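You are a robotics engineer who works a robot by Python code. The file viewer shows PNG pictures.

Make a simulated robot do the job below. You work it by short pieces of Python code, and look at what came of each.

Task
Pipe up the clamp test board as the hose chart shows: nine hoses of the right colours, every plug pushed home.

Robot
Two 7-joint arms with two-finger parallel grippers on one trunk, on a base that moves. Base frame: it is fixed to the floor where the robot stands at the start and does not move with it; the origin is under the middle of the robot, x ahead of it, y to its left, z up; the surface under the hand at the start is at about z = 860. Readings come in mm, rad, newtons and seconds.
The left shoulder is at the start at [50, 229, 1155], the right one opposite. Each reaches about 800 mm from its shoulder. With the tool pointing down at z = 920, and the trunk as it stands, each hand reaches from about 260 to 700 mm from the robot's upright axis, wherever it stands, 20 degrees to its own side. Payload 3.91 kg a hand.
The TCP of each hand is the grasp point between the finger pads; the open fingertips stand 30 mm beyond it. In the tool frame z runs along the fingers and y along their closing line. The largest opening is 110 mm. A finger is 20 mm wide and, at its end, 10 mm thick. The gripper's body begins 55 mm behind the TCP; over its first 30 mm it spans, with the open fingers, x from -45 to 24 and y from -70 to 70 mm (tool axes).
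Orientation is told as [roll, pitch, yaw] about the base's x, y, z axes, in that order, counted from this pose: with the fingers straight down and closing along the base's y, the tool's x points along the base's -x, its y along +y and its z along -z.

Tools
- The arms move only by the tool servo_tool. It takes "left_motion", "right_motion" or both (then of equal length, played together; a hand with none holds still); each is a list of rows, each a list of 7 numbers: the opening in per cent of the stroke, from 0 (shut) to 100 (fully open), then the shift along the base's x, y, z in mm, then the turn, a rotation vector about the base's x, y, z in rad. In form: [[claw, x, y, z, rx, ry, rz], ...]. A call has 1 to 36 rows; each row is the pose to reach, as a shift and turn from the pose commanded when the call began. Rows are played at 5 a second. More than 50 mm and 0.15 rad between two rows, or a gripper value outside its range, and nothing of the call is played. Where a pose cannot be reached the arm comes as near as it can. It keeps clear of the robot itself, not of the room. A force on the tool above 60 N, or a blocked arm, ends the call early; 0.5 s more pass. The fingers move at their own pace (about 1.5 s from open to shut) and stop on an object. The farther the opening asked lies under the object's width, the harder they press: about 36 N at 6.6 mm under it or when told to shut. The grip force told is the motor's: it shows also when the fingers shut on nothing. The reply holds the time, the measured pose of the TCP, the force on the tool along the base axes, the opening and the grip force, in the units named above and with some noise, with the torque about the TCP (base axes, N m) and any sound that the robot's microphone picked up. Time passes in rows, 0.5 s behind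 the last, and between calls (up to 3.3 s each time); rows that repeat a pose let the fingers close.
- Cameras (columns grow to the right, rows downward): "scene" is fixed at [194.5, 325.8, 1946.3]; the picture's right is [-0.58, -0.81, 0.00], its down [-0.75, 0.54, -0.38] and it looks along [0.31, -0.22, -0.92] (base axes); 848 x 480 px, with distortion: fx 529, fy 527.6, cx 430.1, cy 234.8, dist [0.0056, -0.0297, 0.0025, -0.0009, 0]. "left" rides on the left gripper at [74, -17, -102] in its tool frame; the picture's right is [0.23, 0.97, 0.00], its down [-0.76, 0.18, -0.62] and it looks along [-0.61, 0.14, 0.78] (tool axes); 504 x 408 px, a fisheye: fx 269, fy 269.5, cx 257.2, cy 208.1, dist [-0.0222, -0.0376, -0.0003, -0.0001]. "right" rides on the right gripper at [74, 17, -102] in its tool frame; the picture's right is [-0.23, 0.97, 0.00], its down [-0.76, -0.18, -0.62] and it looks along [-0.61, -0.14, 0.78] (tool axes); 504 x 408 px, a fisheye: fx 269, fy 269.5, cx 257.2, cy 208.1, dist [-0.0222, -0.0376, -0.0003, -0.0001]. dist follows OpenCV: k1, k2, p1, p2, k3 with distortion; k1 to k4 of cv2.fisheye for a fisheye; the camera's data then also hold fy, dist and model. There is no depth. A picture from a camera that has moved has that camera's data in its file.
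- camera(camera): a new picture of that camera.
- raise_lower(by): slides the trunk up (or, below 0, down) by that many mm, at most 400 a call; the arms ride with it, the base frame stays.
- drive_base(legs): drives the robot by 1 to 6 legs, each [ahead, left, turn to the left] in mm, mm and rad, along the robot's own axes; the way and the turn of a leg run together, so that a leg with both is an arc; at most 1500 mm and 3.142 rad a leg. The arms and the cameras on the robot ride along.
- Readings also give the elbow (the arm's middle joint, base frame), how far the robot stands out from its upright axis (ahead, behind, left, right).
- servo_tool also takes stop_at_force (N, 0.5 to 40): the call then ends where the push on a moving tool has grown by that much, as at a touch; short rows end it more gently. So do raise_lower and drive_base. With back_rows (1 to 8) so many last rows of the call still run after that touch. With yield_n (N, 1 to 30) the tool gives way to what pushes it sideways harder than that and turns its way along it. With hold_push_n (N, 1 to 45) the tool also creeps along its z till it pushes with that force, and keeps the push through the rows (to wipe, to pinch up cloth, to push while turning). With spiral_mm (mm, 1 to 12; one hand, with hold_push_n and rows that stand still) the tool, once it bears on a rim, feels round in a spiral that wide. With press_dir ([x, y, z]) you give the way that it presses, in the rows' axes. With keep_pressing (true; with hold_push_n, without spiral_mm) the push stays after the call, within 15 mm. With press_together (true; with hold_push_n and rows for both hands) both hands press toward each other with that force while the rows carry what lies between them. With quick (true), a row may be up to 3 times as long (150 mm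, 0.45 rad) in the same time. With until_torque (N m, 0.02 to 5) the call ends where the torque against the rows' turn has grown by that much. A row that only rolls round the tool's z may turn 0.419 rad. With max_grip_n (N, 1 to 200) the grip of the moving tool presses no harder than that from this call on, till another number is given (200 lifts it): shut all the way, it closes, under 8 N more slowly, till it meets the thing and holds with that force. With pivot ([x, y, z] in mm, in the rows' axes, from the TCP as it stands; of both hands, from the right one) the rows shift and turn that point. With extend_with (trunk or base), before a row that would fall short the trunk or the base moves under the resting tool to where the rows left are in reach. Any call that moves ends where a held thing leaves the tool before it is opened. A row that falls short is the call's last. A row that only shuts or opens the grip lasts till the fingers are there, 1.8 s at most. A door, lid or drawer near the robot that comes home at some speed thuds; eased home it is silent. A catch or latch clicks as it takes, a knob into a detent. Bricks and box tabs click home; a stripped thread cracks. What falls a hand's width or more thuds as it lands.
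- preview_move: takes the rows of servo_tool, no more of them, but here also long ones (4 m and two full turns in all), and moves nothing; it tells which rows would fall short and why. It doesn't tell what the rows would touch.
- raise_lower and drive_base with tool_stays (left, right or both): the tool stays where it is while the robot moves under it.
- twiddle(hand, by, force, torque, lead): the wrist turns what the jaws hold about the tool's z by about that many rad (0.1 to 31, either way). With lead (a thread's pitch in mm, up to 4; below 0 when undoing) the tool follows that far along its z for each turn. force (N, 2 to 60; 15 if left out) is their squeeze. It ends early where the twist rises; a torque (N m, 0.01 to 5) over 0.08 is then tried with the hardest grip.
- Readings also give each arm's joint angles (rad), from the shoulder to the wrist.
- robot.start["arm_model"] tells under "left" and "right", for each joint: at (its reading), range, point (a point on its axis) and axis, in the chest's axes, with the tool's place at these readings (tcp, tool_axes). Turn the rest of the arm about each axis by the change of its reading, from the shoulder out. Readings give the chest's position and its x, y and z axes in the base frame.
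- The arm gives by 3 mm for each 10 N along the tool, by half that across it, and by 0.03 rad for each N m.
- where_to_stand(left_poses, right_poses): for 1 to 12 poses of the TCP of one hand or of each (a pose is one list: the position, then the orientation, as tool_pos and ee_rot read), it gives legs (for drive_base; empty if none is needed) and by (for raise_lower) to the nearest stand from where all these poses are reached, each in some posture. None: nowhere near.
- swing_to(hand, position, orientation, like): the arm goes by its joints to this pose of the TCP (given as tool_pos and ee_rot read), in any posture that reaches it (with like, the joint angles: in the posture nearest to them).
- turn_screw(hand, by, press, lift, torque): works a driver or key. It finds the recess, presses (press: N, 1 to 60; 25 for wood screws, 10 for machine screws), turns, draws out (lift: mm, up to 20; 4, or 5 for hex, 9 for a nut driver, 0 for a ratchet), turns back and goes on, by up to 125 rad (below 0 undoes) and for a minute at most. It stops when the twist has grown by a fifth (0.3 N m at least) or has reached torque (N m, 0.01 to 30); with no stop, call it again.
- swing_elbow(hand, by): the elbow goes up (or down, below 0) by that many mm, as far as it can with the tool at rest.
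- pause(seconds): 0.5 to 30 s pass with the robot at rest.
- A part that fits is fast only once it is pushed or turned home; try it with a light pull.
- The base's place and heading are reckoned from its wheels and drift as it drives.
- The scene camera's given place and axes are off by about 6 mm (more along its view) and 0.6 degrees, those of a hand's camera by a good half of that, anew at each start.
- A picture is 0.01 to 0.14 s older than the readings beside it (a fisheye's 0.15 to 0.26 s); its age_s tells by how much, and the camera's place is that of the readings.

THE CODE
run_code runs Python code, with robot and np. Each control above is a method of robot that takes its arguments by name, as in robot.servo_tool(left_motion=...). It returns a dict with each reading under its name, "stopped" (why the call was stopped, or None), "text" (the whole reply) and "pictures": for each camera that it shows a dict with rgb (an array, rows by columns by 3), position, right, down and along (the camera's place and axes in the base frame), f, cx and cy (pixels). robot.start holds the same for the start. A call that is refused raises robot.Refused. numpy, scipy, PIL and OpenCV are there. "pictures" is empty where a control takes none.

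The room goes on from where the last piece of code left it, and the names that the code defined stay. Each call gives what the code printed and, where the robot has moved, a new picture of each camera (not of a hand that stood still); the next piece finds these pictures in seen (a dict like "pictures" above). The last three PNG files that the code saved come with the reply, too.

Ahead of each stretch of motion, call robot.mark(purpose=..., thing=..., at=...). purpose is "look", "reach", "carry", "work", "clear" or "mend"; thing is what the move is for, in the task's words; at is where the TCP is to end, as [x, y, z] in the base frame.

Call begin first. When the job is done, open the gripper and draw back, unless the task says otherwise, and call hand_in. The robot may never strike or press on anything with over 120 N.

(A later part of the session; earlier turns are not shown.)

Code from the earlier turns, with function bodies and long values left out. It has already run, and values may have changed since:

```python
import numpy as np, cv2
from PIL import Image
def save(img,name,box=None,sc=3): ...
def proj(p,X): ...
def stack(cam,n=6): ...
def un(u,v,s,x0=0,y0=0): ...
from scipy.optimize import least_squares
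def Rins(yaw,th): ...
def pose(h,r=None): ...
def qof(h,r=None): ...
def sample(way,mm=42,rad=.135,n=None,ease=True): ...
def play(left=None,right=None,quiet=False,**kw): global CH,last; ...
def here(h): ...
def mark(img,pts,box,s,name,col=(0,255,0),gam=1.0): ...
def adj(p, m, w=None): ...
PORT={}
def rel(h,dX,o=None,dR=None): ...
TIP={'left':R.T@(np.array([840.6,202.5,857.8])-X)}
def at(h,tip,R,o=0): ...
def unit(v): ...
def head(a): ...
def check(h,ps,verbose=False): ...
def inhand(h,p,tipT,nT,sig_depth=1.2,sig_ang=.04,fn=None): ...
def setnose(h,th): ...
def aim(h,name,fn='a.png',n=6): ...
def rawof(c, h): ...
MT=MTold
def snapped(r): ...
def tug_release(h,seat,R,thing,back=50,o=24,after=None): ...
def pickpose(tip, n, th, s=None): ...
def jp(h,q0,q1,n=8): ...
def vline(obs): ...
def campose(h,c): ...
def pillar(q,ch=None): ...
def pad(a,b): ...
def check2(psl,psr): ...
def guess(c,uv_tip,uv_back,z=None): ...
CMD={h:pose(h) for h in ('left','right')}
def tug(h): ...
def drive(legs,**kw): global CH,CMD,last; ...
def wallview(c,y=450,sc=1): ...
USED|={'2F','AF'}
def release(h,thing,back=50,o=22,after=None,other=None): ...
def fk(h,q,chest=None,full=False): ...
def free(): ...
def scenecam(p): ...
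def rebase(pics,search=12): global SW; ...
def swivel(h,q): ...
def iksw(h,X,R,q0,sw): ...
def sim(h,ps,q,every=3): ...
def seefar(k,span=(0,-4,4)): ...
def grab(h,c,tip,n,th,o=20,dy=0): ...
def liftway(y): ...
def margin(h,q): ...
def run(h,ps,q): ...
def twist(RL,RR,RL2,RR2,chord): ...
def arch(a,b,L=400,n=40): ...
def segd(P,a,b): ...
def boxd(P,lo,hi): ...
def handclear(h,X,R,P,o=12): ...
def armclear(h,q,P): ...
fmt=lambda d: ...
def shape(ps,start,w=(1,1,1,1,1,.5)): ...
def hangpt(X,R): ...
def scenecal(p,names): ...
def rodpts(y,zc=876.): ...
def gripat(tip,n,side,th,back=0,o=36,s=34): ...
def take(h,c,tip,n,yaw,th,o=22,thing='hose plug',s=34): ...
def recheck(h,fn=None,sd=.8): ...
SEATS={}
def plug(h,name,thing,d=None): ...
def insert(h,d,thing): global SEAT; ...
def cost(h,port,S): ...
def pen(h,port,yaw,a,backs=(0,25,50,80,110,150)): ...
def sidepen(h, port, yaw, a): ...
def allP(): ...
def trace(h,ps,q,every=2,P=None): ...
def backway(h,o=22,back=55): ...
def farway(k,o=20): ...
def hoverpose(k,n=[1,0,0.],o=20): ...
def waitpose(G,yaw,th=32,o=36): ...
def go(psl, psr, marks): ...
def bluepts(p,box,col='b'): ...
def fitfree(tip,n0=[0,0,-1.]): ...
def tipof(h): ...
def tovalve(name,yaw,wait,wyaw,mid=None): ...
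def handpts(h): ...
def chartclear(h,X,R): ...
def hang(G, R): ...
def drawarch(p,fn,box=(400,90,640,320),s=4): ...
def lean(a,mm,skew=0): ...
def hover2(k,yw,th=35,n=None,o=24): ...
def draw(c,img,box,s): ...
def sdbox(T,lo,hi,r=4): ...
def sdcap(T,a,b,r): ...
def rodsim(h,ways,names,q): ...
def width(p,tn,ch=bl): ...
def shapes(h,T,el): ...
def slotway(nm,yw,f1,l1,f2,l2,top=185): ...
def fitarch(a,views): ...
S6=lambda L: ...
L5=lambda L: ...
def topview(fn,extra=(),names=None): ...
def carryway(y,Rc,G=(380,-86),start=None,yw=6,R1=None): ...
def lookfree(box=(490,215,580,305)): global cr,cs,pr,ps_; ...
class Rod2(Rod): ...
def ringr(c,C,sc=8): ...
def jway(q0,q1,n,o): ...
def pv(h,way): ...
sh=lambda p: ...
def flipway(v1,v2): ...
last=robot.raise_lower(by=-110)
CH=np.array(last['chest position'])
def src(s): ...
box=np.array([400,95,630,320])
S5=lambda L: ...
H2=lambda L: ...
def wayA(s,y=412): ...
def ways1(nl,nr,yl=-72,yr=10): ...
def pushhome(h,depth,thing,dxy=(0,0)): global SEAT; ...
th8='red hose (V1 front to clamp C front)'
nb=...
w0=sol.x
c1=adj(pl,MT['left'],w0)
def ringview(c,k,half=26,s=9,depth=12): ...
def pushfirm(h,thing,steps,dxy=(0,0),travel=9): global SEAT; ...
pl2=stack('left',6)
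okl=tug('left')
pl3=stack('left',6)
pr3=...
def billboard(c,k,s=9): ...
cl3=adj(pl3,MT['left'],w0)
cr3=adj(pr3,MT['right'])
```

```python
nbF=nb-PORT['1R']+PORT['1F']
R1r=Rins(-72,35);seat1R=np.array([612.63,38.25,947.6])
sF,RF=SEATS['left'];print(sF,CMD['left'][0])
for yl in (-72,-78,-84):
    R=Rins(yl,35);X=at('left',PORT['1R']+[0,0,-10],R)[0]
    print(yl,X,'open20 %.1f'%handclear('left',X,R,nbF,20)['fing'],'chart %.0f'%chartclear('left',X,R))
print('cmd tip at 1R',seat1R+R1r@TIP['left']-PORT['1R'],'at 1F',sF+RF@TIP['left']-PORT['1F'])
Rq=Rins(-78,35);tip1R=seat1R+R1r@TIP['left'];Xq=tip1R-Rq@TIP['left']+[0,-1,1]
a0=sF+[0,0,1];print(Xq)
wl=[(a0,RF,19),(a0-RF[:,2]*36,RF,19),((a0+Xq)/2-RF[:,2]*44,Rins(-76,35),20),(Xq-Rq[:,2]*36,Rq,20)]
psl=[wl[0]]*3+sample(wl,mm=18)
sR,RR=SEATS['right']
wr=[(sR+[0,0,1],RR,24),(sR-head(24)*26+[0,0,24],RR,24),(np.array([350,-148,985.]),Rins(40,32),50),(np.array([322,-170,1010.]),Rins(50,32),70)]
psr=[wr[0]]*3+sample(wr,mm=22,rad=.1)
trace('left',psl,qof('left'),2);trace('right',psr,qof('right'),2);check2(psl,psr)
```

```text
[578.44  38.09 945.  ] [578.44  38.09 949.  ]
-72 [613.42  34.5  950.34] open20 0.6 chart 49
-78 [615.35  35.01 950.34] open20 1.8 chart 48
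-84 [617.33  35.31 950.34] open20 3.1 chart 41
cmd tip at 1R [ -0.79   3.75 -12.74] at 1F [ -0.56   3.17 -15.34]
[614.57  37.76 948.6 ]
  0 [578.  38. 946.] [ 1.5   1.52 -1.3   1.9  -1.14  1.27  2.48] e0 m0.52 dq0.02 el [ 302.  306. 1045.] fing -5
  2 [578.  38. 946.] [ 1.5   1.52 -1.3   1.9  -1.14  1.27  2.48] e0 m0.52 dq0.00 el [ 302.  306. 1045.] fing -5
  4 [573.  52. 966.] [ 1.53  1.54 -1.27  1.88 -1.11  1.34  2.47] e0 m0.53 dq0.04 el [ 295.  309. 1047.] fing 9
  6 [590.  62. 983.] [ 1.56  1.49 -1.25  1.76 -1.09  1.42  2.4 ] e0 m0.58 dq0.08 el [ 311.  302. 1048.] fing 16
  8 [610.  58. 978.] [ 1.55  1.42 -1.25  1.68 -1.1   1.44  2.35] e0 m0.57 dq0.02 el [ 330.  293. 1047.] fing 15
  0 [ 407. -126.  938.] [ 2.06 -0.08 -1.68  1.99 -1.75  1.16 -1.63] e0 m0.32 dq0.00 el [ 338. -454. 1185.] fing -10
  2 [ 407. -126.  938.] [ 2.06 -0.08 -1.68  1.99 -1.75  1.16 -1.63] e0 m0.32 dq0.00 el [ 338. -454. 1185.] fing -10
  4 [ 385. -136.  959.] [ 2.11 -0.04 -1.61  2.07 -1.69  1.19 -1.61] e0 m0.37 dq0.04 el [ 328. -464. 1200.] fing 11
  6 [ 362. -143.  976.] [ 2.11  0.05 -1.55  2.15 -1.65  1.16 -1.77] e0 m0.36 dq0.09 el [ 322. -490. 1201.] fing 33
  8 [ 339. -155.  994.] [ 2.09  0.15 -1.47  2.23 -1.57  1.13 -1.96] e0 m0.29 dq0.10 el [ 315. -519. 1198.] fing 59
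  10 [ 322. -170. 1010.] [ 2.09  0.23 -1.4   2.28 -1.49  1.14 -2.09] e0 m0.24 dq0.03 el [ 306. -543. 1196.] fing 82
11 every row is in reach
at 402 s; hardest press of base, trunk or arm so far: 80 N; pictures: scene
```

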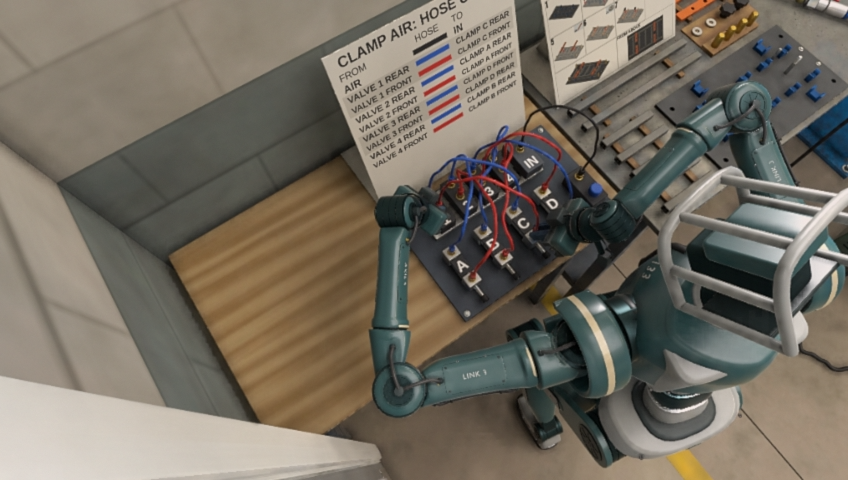

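```python
Rq=Rins(-83,35);Xq=tip1R-Rq@TIP['left']+[0,-1,1]
wl=[(a0,RF,19),(a0-RF[:,2]*36,RF,19),((a0+Xq)/2-RF[:,2]*43,Rins(-78,35),20),(Xq-Rq[:,2]*36,Rq,20)]
psl=[wl[0]]*3+sample(wl,mm=18)
r=go(psl+[psl[-1]],psr,[(0,'clear',th8,'left'),(5,'mend','blue plug in valve 1 rear',"left")])
pl4=stack('left',6);pr4=stack('right',6)
cl4=adj(pl4,MT['left'],w0);cr4=adj(pr4,MT['right'])
save((255*(pl4['rgb']/255.)**.7).astype(np.uint8),'a.png',(170,40,350,220),6)
Image.fromarray(np.vstack([np.hstack([billboard(cl4,k) for k in ('1R','1F','2R','2F','3F')]),np.hstack([billboard(cr4,k) for k in ('2R','3R','4R','IN','CF')])])).save('b.png')
```

```text
t 404.8 stopped: None
left [612.5  56.8 979.2] F [-0.3, 0.0, 0.0] T [-0.03, 0.01, -0.01] w 20.1 g 0.0 q [ 1.62  1.38 -1.33  1.62 -1.06  1.49  2.25] el [ 342.  289. 1051.]
right [ 336.9 -153.4  993.2] F [0.0, 0.1, -0.4] T [-0.01, -0.03, 0.02] w 66.8 g 0.1 q [ 2.37  0.14 -1.65  2.23 -1.45  0.86 -1.96] el [ 266. -504. 1263.]
  >> right hand out of reach, approached as far as the arm can: row 5 (row 5: the arm would meet the robot's body; short by 20.0 mm and 0.07 rad)
  >> left joints allow a turn about the tool's z of: [5.236, -0.698]
  >> right joints allow a turn about the tool's z of: [0.0, -1.047]
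  >> hardest press of base, trunk or arm so far: 80 N
  >> stops so far: 1
at 405 s; hardest press of base, trunk or arm so far: 80 N; pictures: scene, right, left, a.png, b.png
```

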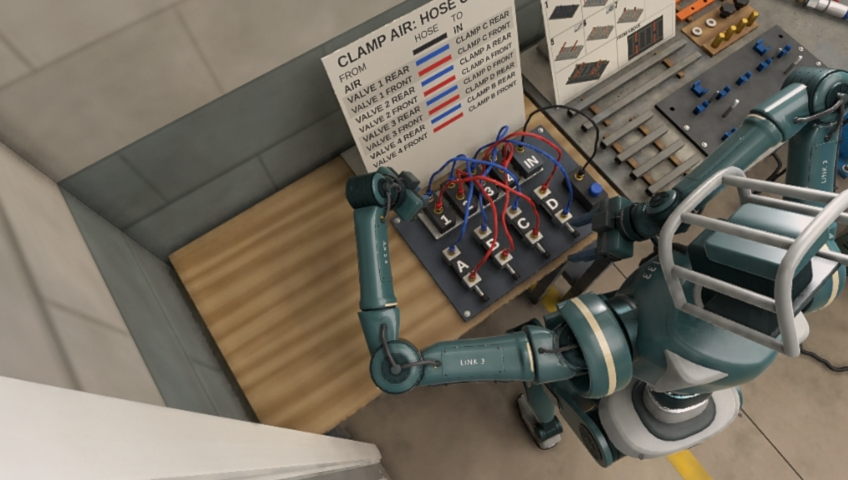

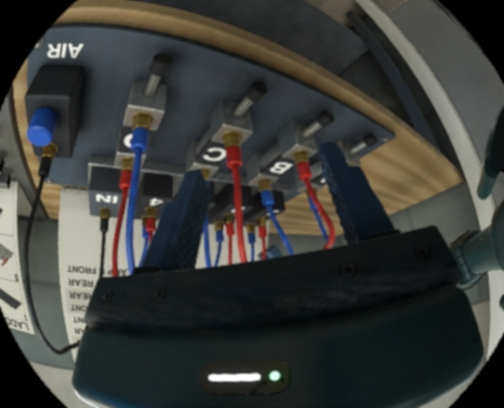

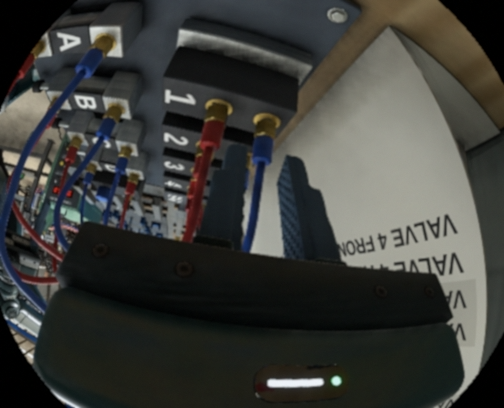

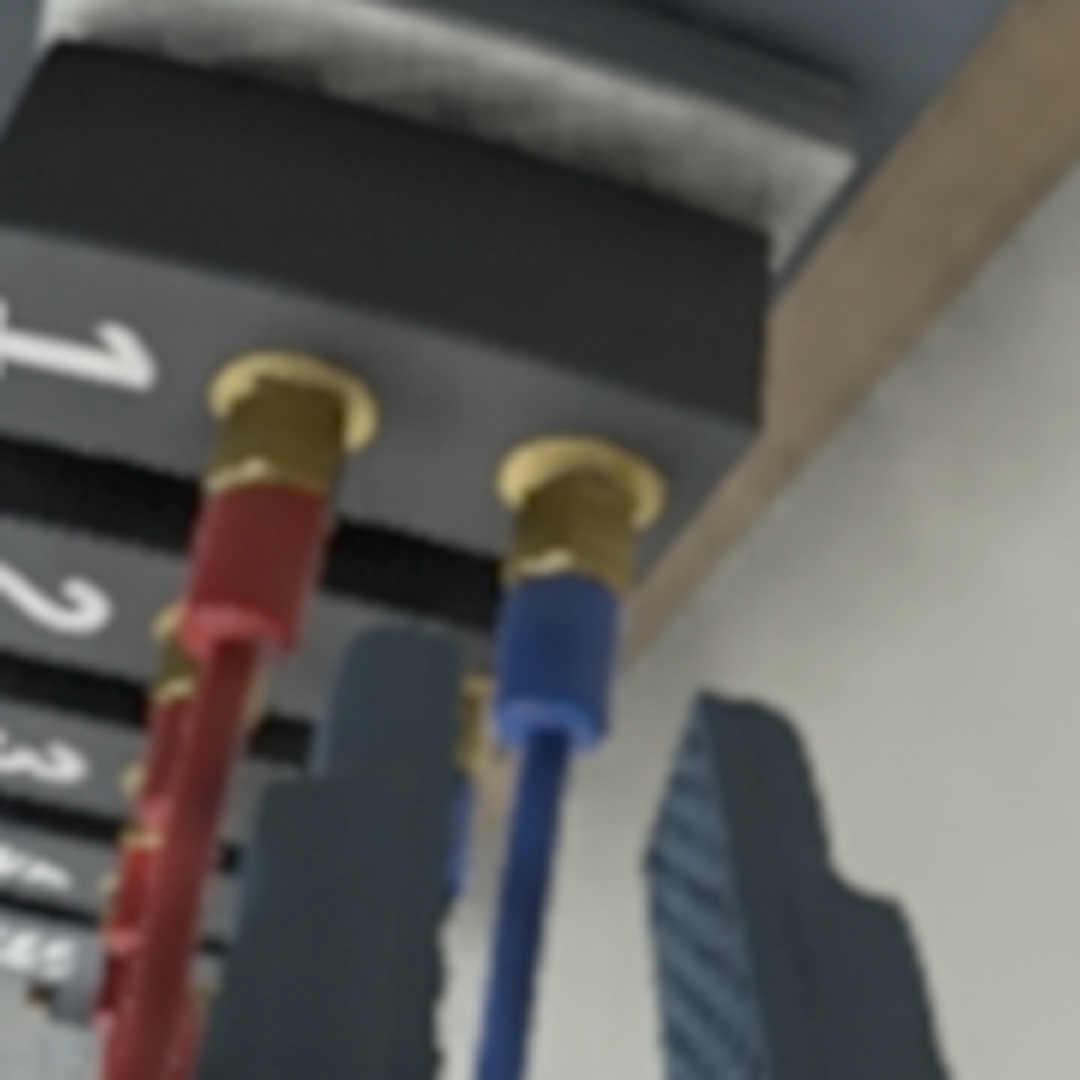

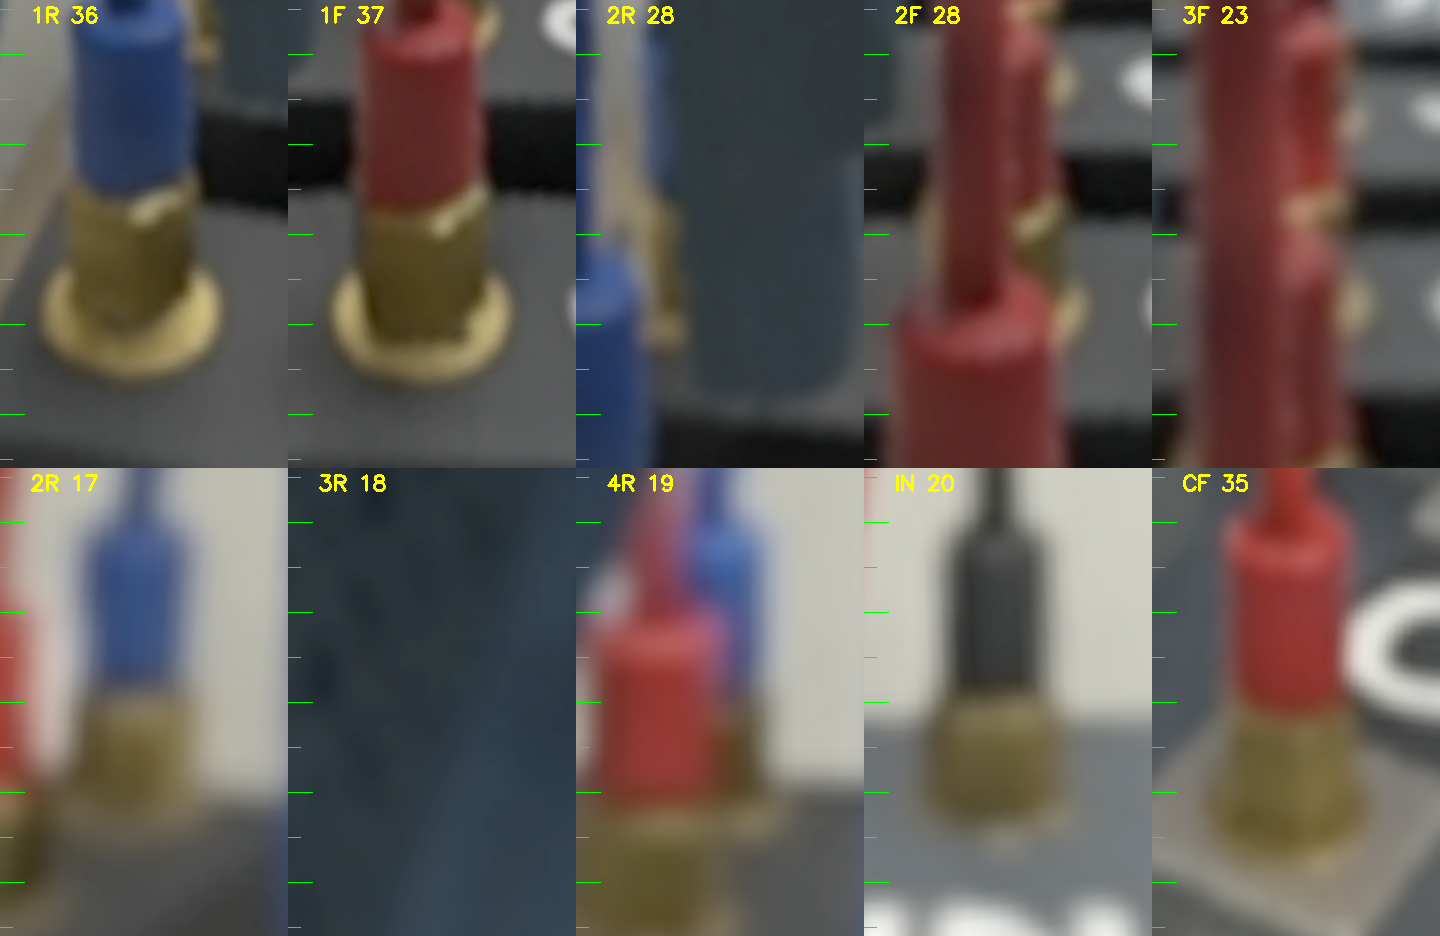

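```python
CMD['right']=pose('right')
pts_=dict([('1R',un(582,487,6,170,40)),('1F',un(294,404,6,170,40))])
obs=np.array(list(pts_.values()));Xs=np.array([PORT[k] for k in pts_])
sol=least_squares(lambda w:np.r_[((proj(adj(pl4,MT['left'],w),Xs)-obs)/.5).ravel(),(w-w0*.7)/([2.]*3+[.003]*3)],w0,x_scale=[1,1,1,.002,.002,.002])
c4=adj(pl4,MT['left'],sol.x);print(sol.x*[1,1,1,1e3,1e3,1e3])
Xe,Re=campose('left',c4);print(Xe,CMD['left'][0])
# where the hand should be: plug axis through the held-plug line, sleeve as in the earlier grips
want=PORT['1R']+[0,0,-8.5]-Rq@np.array([13.8,0,51.5]);d=want-Xe;print('move',d,'plan',Xq-CMD['left'][0])
Image.fromarray(np.hstack([ringview(c4,k,depth=9) for k in ('1R','1F')])).save('a.png')
```

```text
[ 0.54 -0.86  1.4   0.69 -1.58 -1.96]
[612.77  56.34 982.11] [613.7   58.52 978.09]
move [  4.24 -21.97 -30.12] plan [  2.52 -20.49 -29.49]
at 405 s; hardest press of base, trunk or arm so far: 80 N; pictures: a.png
```

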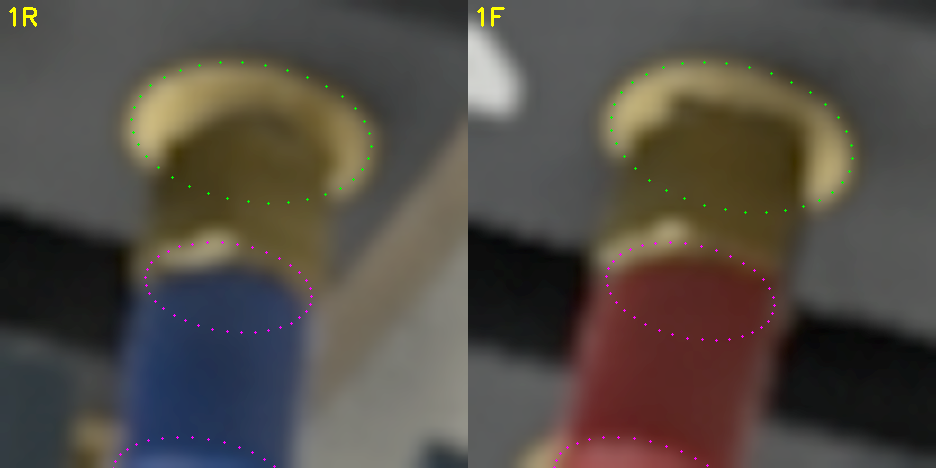

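```python
dd=np.array([3.8,-21.3,-29.5]);X,R,_=rel('left',dd,20)
robot.mark(purpose='mend',thing='blue plug in valve 1 rear',at=list(map(float,X)))
r=play(left=[rel('left',dd*f,20) for f in (.3,.6,.85,1.)],stop_at_force=5,quiet=True);print(r['stopped'],r['left_tool_pos'],r['left_ft_force'])
if not r['stopped']:
    r=play(left=[(X,R,0)]*3)
    pa=stack('left',5)
    f=np.array(r['left_ft_force']);dxy=np.clip(f[:2]*.2,-1.5,1.5)
    z0=r['left_tool_pos'][2];A=X+[dxy[0],dxy[1],0]
    r=play(left=[(A-[0,0,z],R,0) for z in (3,7,11,15,19,21,21,21)])
    print('went %.1f'%(z0-r['left_tool_pos'][2]))
    pb=stack('left',5)
    save((255*(np.hstack([pa['rgb'][110:210,190:310],pb['rgb'][110:210,190:310]])/255.)**.7).astype(np.uint8),'a.png',None,6)
```

```text
None [617.1, 36.0, 949.2] [0.7, 0.4, -0.2]
t 407.7 stopped: None
left [616.9  36.1 949.3] F [0.6, -0.6, 1.1] T [0.02, 0.03, 0.0] w 12.8 g 35.9 q [ 1.55  1.36 -1.35  1.65 -1.09  1.38  2.26] el [ 346.  287. 1045.]
  >> left joints allow a turn about the tool's z of: [5.236, -0.698]
  >> hardest press of base, trunk or arm so far: 80 N
  >> stops so far: 1
t 409.4 stopped: None
left [615.2  37.7 946.3] F [-0.5, 3.8, 29.2] T [-0.32, -0.09, -0.04] w 12.8 g 36.6 q [ 1.53  1.38 -1.35  1.66 -1.08  1.34  2.23] el [ 341.  285. 1046.]
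  >> left joints allow a turn about the tool's z of: [5.236, -0.698]
  >> hardest press of base, trunk or arm so far: 80 N
  >> stops so far: 1
went 3.0
at 409 s; hardest press of base, trunk or arm so far: 80 N; pictures: scene, left, a.png
```

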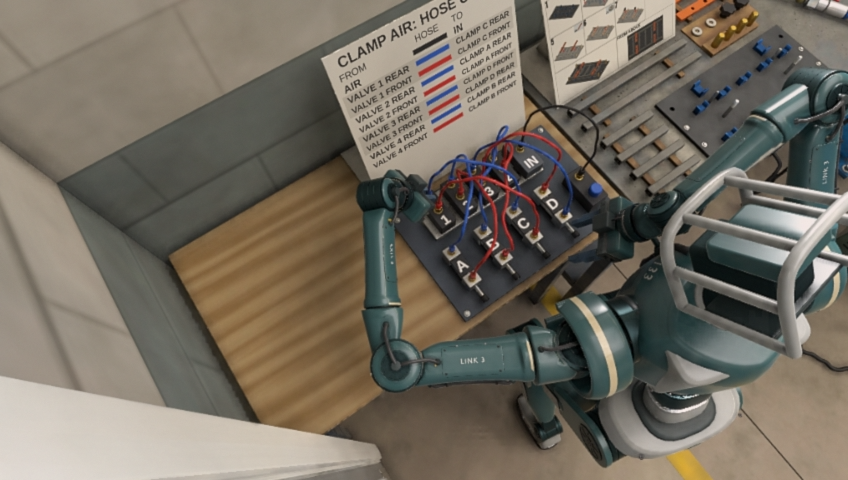

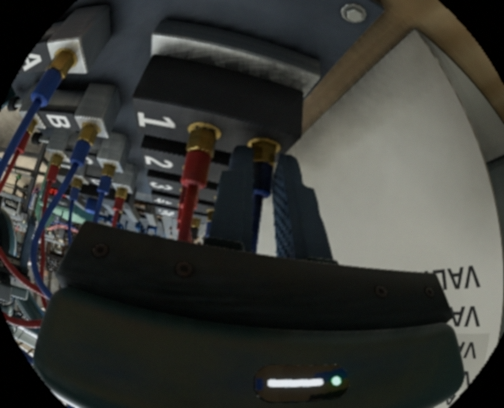

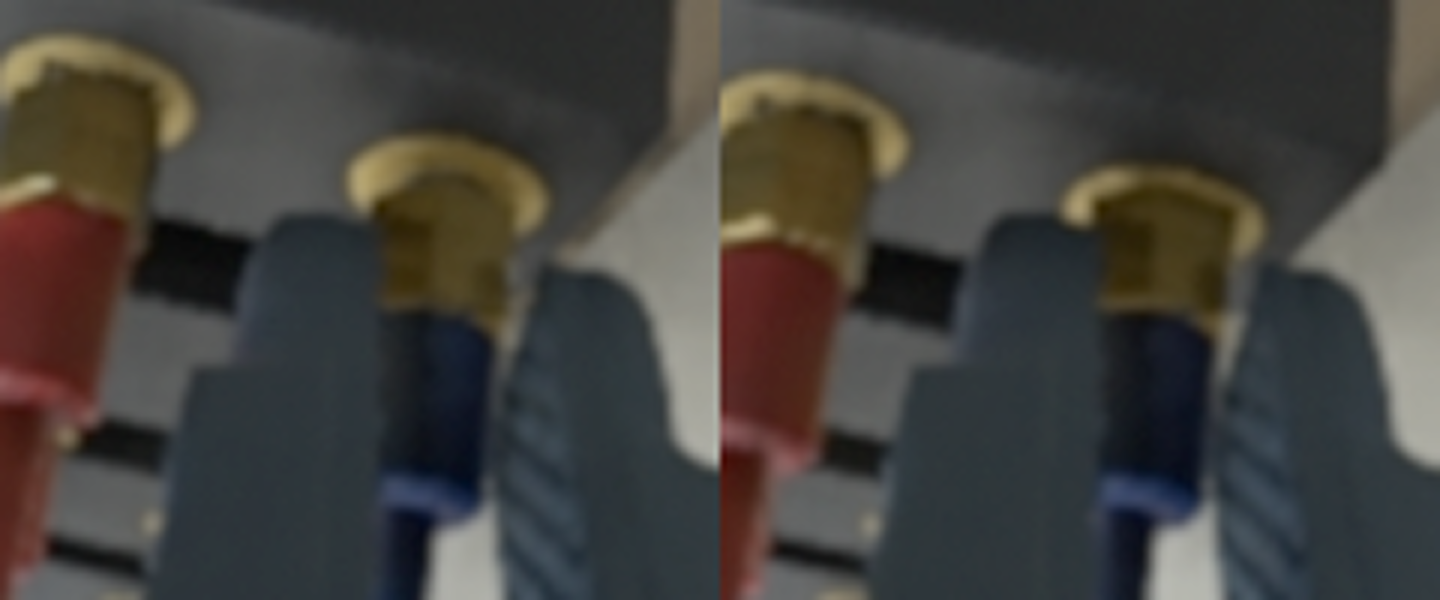

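```python
def sleevegap(c,k): return billboard(c,k)
Xb=np.array([A[0]-.2,A[1]+.3,944.5])
XF=np.array([578.44,38.09,948.]);RF=Rins(-74,35)
wl=[(Xb,R,19),(Xb-R[:,2]*40,R,19),((Xb+XF)/2-RF[:,2]*45,Rins(-78,35),19),(XF-RF[:,2]*36,RF,19)]
psl=[(Xb-[0,0,6],R,0),(Xb-[0,0,1],R,0)]+[wl[0]]*3+sample(wl,mm=18)
robot.mark(purpose='mend',thing='red plug in valve 1 front',at=list(map(float,psl[-1][0])))
r=play(left=psl+[psl[-1]])
pl5=stack('left',6);cl5=adj(pl5,MT['left'],sol.x)
save((255*(pl5['rgb']/255.)**.7).astype(np.uint8),'a.png',(200,70,380,220),6)
Image.fromarray(np.hstack([billboard(cl5,k) for k in ('1R','1F','2F','3F','4F')])).save('b.png')
```

```text
t 412.1 stopped: None
left [572.6  58.2 978.7] F [-0.5, -0.6, 0.3] T [0.02, -0.01, 0.04] w 19.5 g 0.1 q [ 1.59  1.54 -1.29  1.86 -1.1   1.38  2.48] el [ 296.  309. 1048.]
  >> left joints allow a turn about the tool's z of: [5.411, -0.524]
  >> hardest press of base, trunk or arm so far: 80 N
  >> stops so far: 1
at 412 s; hardest press of base, trunk or arm so far: 80 N; pictures: scene, left, a.png, b.png
```

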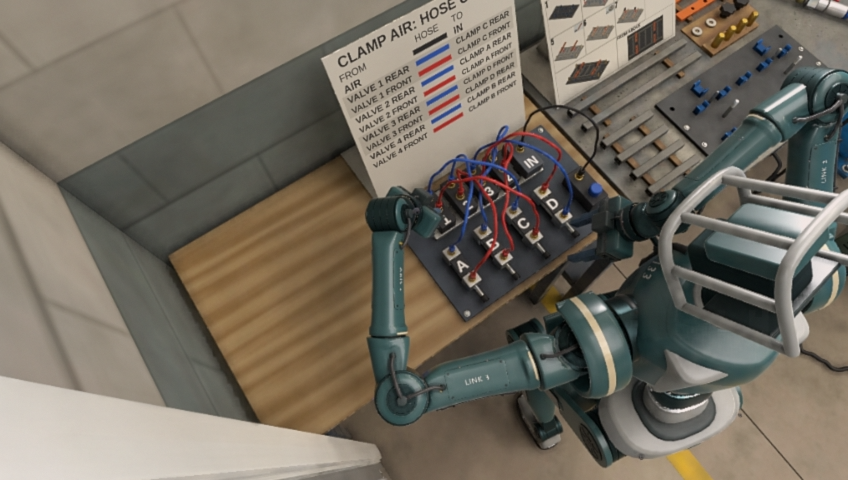

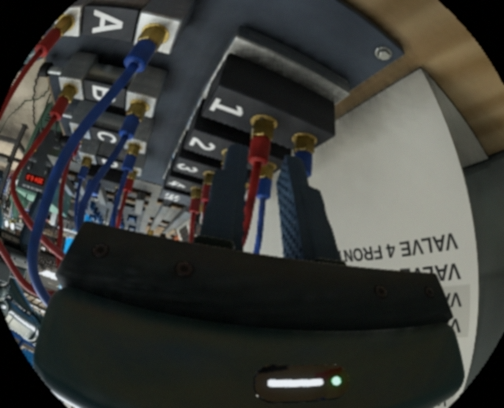

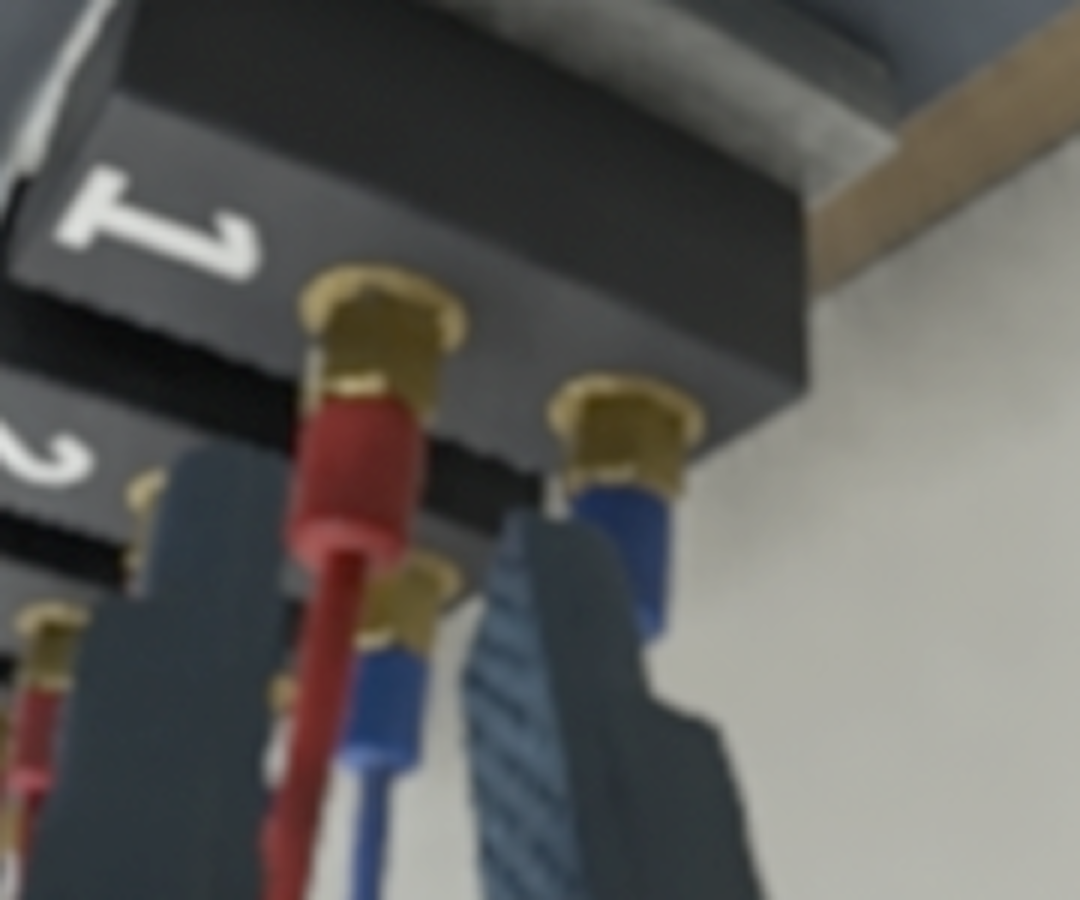

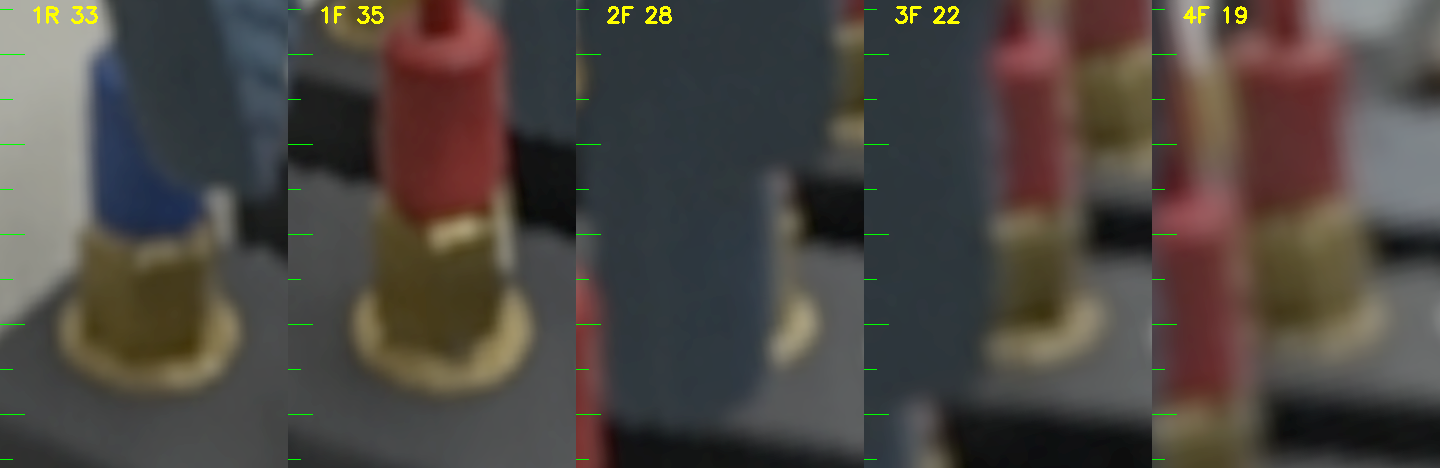

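```python
R=RF;X=XF+[.5,-.6,0];dd=X-CMD['left'][0]
robot.mark(purpose='mend',thing='red plug in valve 1 front',at=list(map(float,X)))
r=play(left=[rel('left',dd*f,19) for f in (.3,.6,.85,1.)],stop_at_force=5,quiet=True);print(r['stopped'],r['left_tool_pos'],r['left_ft_force'])
if not r['stopped']:
    r=play(left=[(X,R,0)]*3)
    pa=stack('left',5)
    f=np.array(r['left_ft_force']);dxy=np.clip(f[:2]*.2,-1.5,1.5)
    z0=r['left_tool_pos'][2];A=X+[dxy[0],dxy[1],0]
    r=play(left=[(A-[0,0,z],R,0) for z in (3,7,11,15,18,18,18)])
    print('went %.1f'%(z0-r['left_tool_pos'][2]))
    pb=stack('left',5)
    save((255*(np.hstack([pa['rgb'][110:210,220:340],pb['rgb'][110:210,220:340]])/255.)**.7).astype(np.uint8),'a.png',None,6)
Image.fromarray(np.hstack([billboard(cl5,k) for k in ('2R','3R','AR','BR','CR')])).save('b.png')
```

```text
None [577.7, 36.5, 950.4] [-0.2, -0.8, -0.9]
t 415.0 stopped: None
left [578.3  37.5 949.1] F [2.5, 0.7, 1.0] T [0.02, -0.11, 0.04] w 11.9 g 36.1 q [ 1.53  1.51 -1.32  1.9  -1.15  1.28  2.5 ] el [ 301.  307. 1046.]
  >> left joints allow a turn about the tool's z of: [5.411, -0.524]
  >> hardest press of base, trunk or arm so far: 80 N
  >> stops so far: 1
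t 416.5 stopped: None
left [578.   38.3 946.7] F [-2.2, 4.9, 28.9] T [-0.42, -0.07, -0.03] w 12.0 g 35.8 q [ 1.51  1.52 -1.32  1.89 -1.13  1.24  2.47] el [ 299.  305. 1048.]
  >> left joints allow a turn about the tool's z of: [5.411, -0.524]
  >> hardest press of base, trunk or arm so far: 80 N
  >> stops so far: 1
went 2.4
at 417 s; hardest press of base, trunk or arm so far: 80 N; pictures: scene, left, a.png, b.png
```

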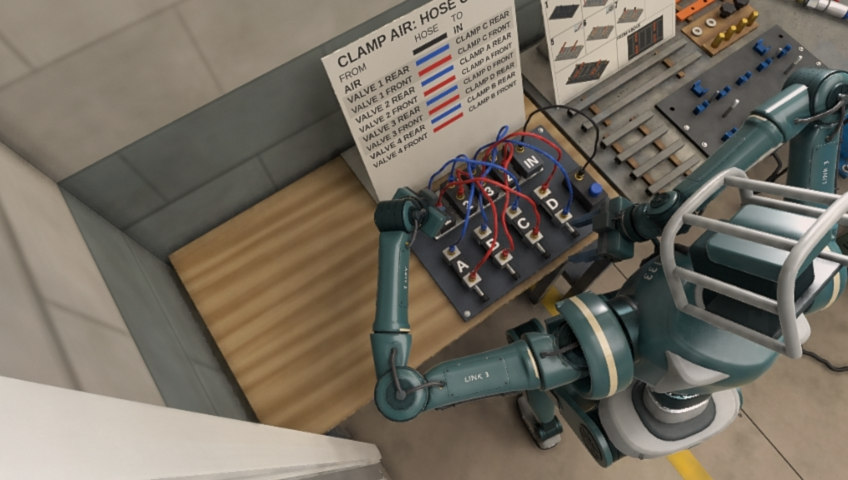

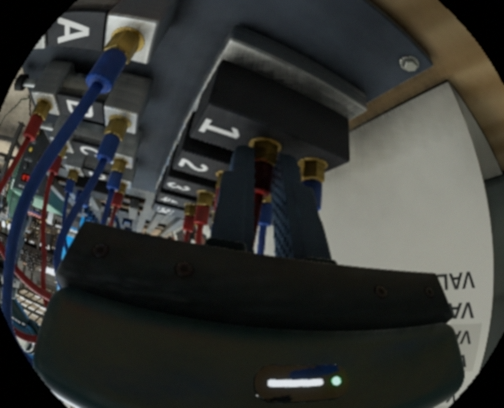

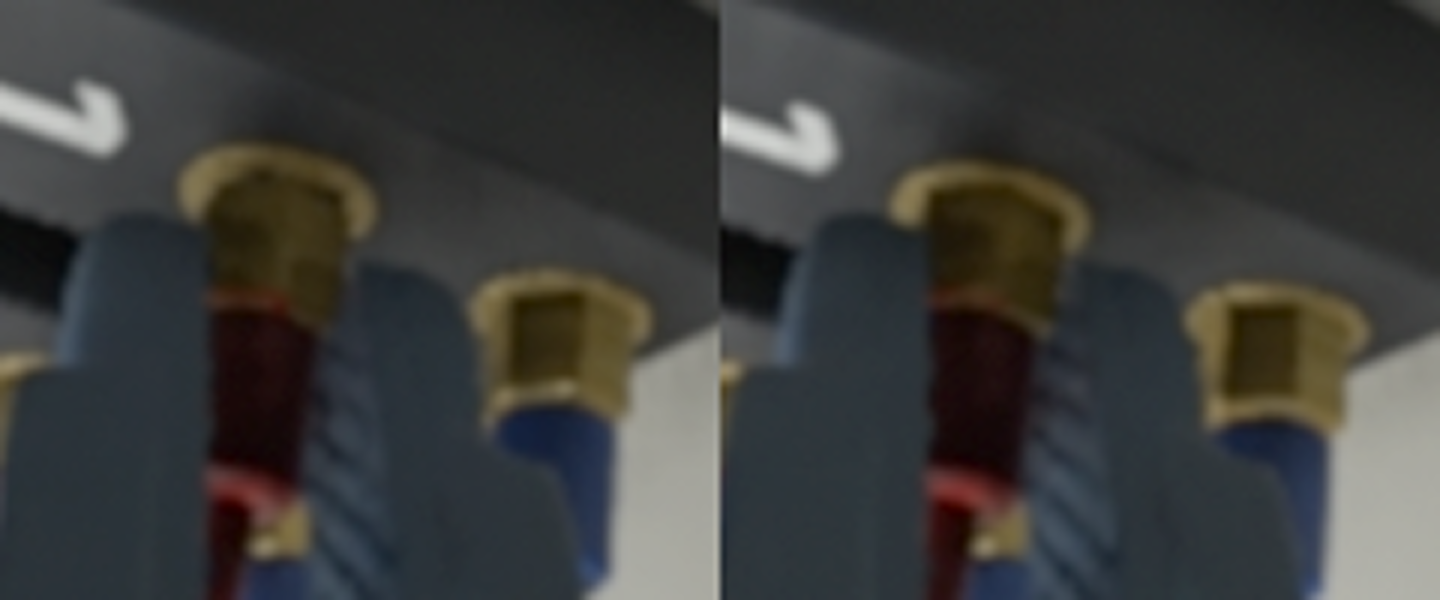

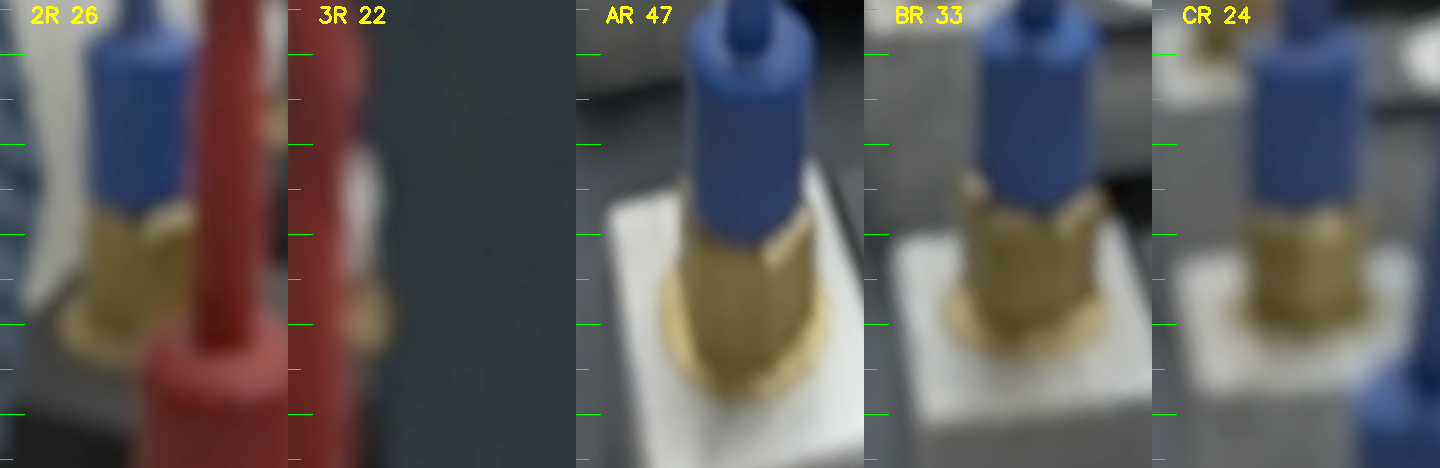

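```python
Xb=np.array([A[0]-.4,A[1]+.5,944.8]);Rf=Rins(-70,35)
wl=[(Xb,R,19),(Xb-R[:,2]*42,R,19),(np.array([568,95,1010.]),Rins(-72,35),45),(np.array([568,135,1035.]),Rf,90)]
psl=[(Xb-[0,0,6],R,0),(Xb-[0,0,1],R,0)]+[wl[0]]*3+sample(wl,mm=22)
q=trace('left',psl,qof('left'),2)
if check('left',psl) and fk('left',q,CH,True)[2][3][1]<335:
    robot.mark(purpose='clear',thing='red plug in valve 1 front',at=list(map(float,psl[-1][0])))
    r=play(left=psl+[psl[-1]]*3)
    pl6=stack('left',8);cl6=adj(pl6,MT['left'],sol.x)
    save((255*(pl6['rgb']/255.)**.7).astype(np.uint8),'a.png',(60,40,360,250),4)
    Image.fromarray(np.vstack([np.hstack([billboard(cl6,k) for k in row]) for row in (('1R','2R','3R','4R','IN'),('1F','2F','3F','4F','CR'))])).save('b.png')
    psE=stack('scene',6);Image.fromarray(mark(psE['rgb'],[[np.nan,np.nan]],box,5,None,gam=.8)).save('c.png')
```

```text
0 [579.  38. 939.] [ 1.5   1.52 -1.33  1.89 -1.15  1.25  2.46] e0 m0.54 dq0.01 el [ 301.  305. 1045.] fing -4
  2 [579.  38. 945.] [ 1.51  1.51 -1.32  1.89 -1.14  1.26  2.47] e0 m0.53 dq0.00 el [ 302.  305. 1045.] fing -4
  4 [579.  38. 945.] [ 1.51  1.51 -1.32  1.89 -1.14  1.26  2.47] e0 m0.53 dq0.00 el [ 302.  305. 1045.] fing -4
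  6 [574.  55. 971.] [ 1.56  1.54 -1.28  1.86 -1.11  1.35  2.46] e0 m0.54 dq0.06 el [ 294.  308. 1048.] fing 12
  8 [569.  81. 999.] [ 1.6   1.57 -1.24  1.82 -1.08  1.45  2.45] e0 m0.55 dq0.05 el [ 285.  311. 1050.] body 30
  10 [ 568.  112. 1022.] [ 1.64  1.59 -1.2   1.74 -1.07  1.55  2.43] e0 m0.46 dq0.05 el [ 278.  313. 1051.] body 65
  12 [ 568.  135. 1035.] [ 1.66  1.6  -1.18  1.68 -1.07  1.62  2.41] e0 m0.39 dq0.02 el [ 276.  314. 1051.] body 89
left 13 rows; err 0.0 pillar 133 elbow z min 1045 end q [ 1.66  1.6  -1.18  1.68 -1.07  1.62  2.41] el [ 276.  314. 1051.] | every row is in reach
t 419.8 stopped: None
left [ 567.3  134.9 1037.2] F [-0.2, 0.6, 0.4] T [0.0, 0.02, -0.01] w 89.6 g 0.1 q [ 1.63  1.59 -1.14  1.68 -1.07  1.63  2.42] el [ 278.  314. 1052.]
  >> left joints allow a turn about the tool's z of: [5.411, -0.524]
  >> hardest press of base, trunk or arm so far: 80 N
  >> stops so far: 1
at 420 s; hardest press of base, trunk or arm so far: 80 N; pictures: scene, left, a.png, b.png, c.png
```

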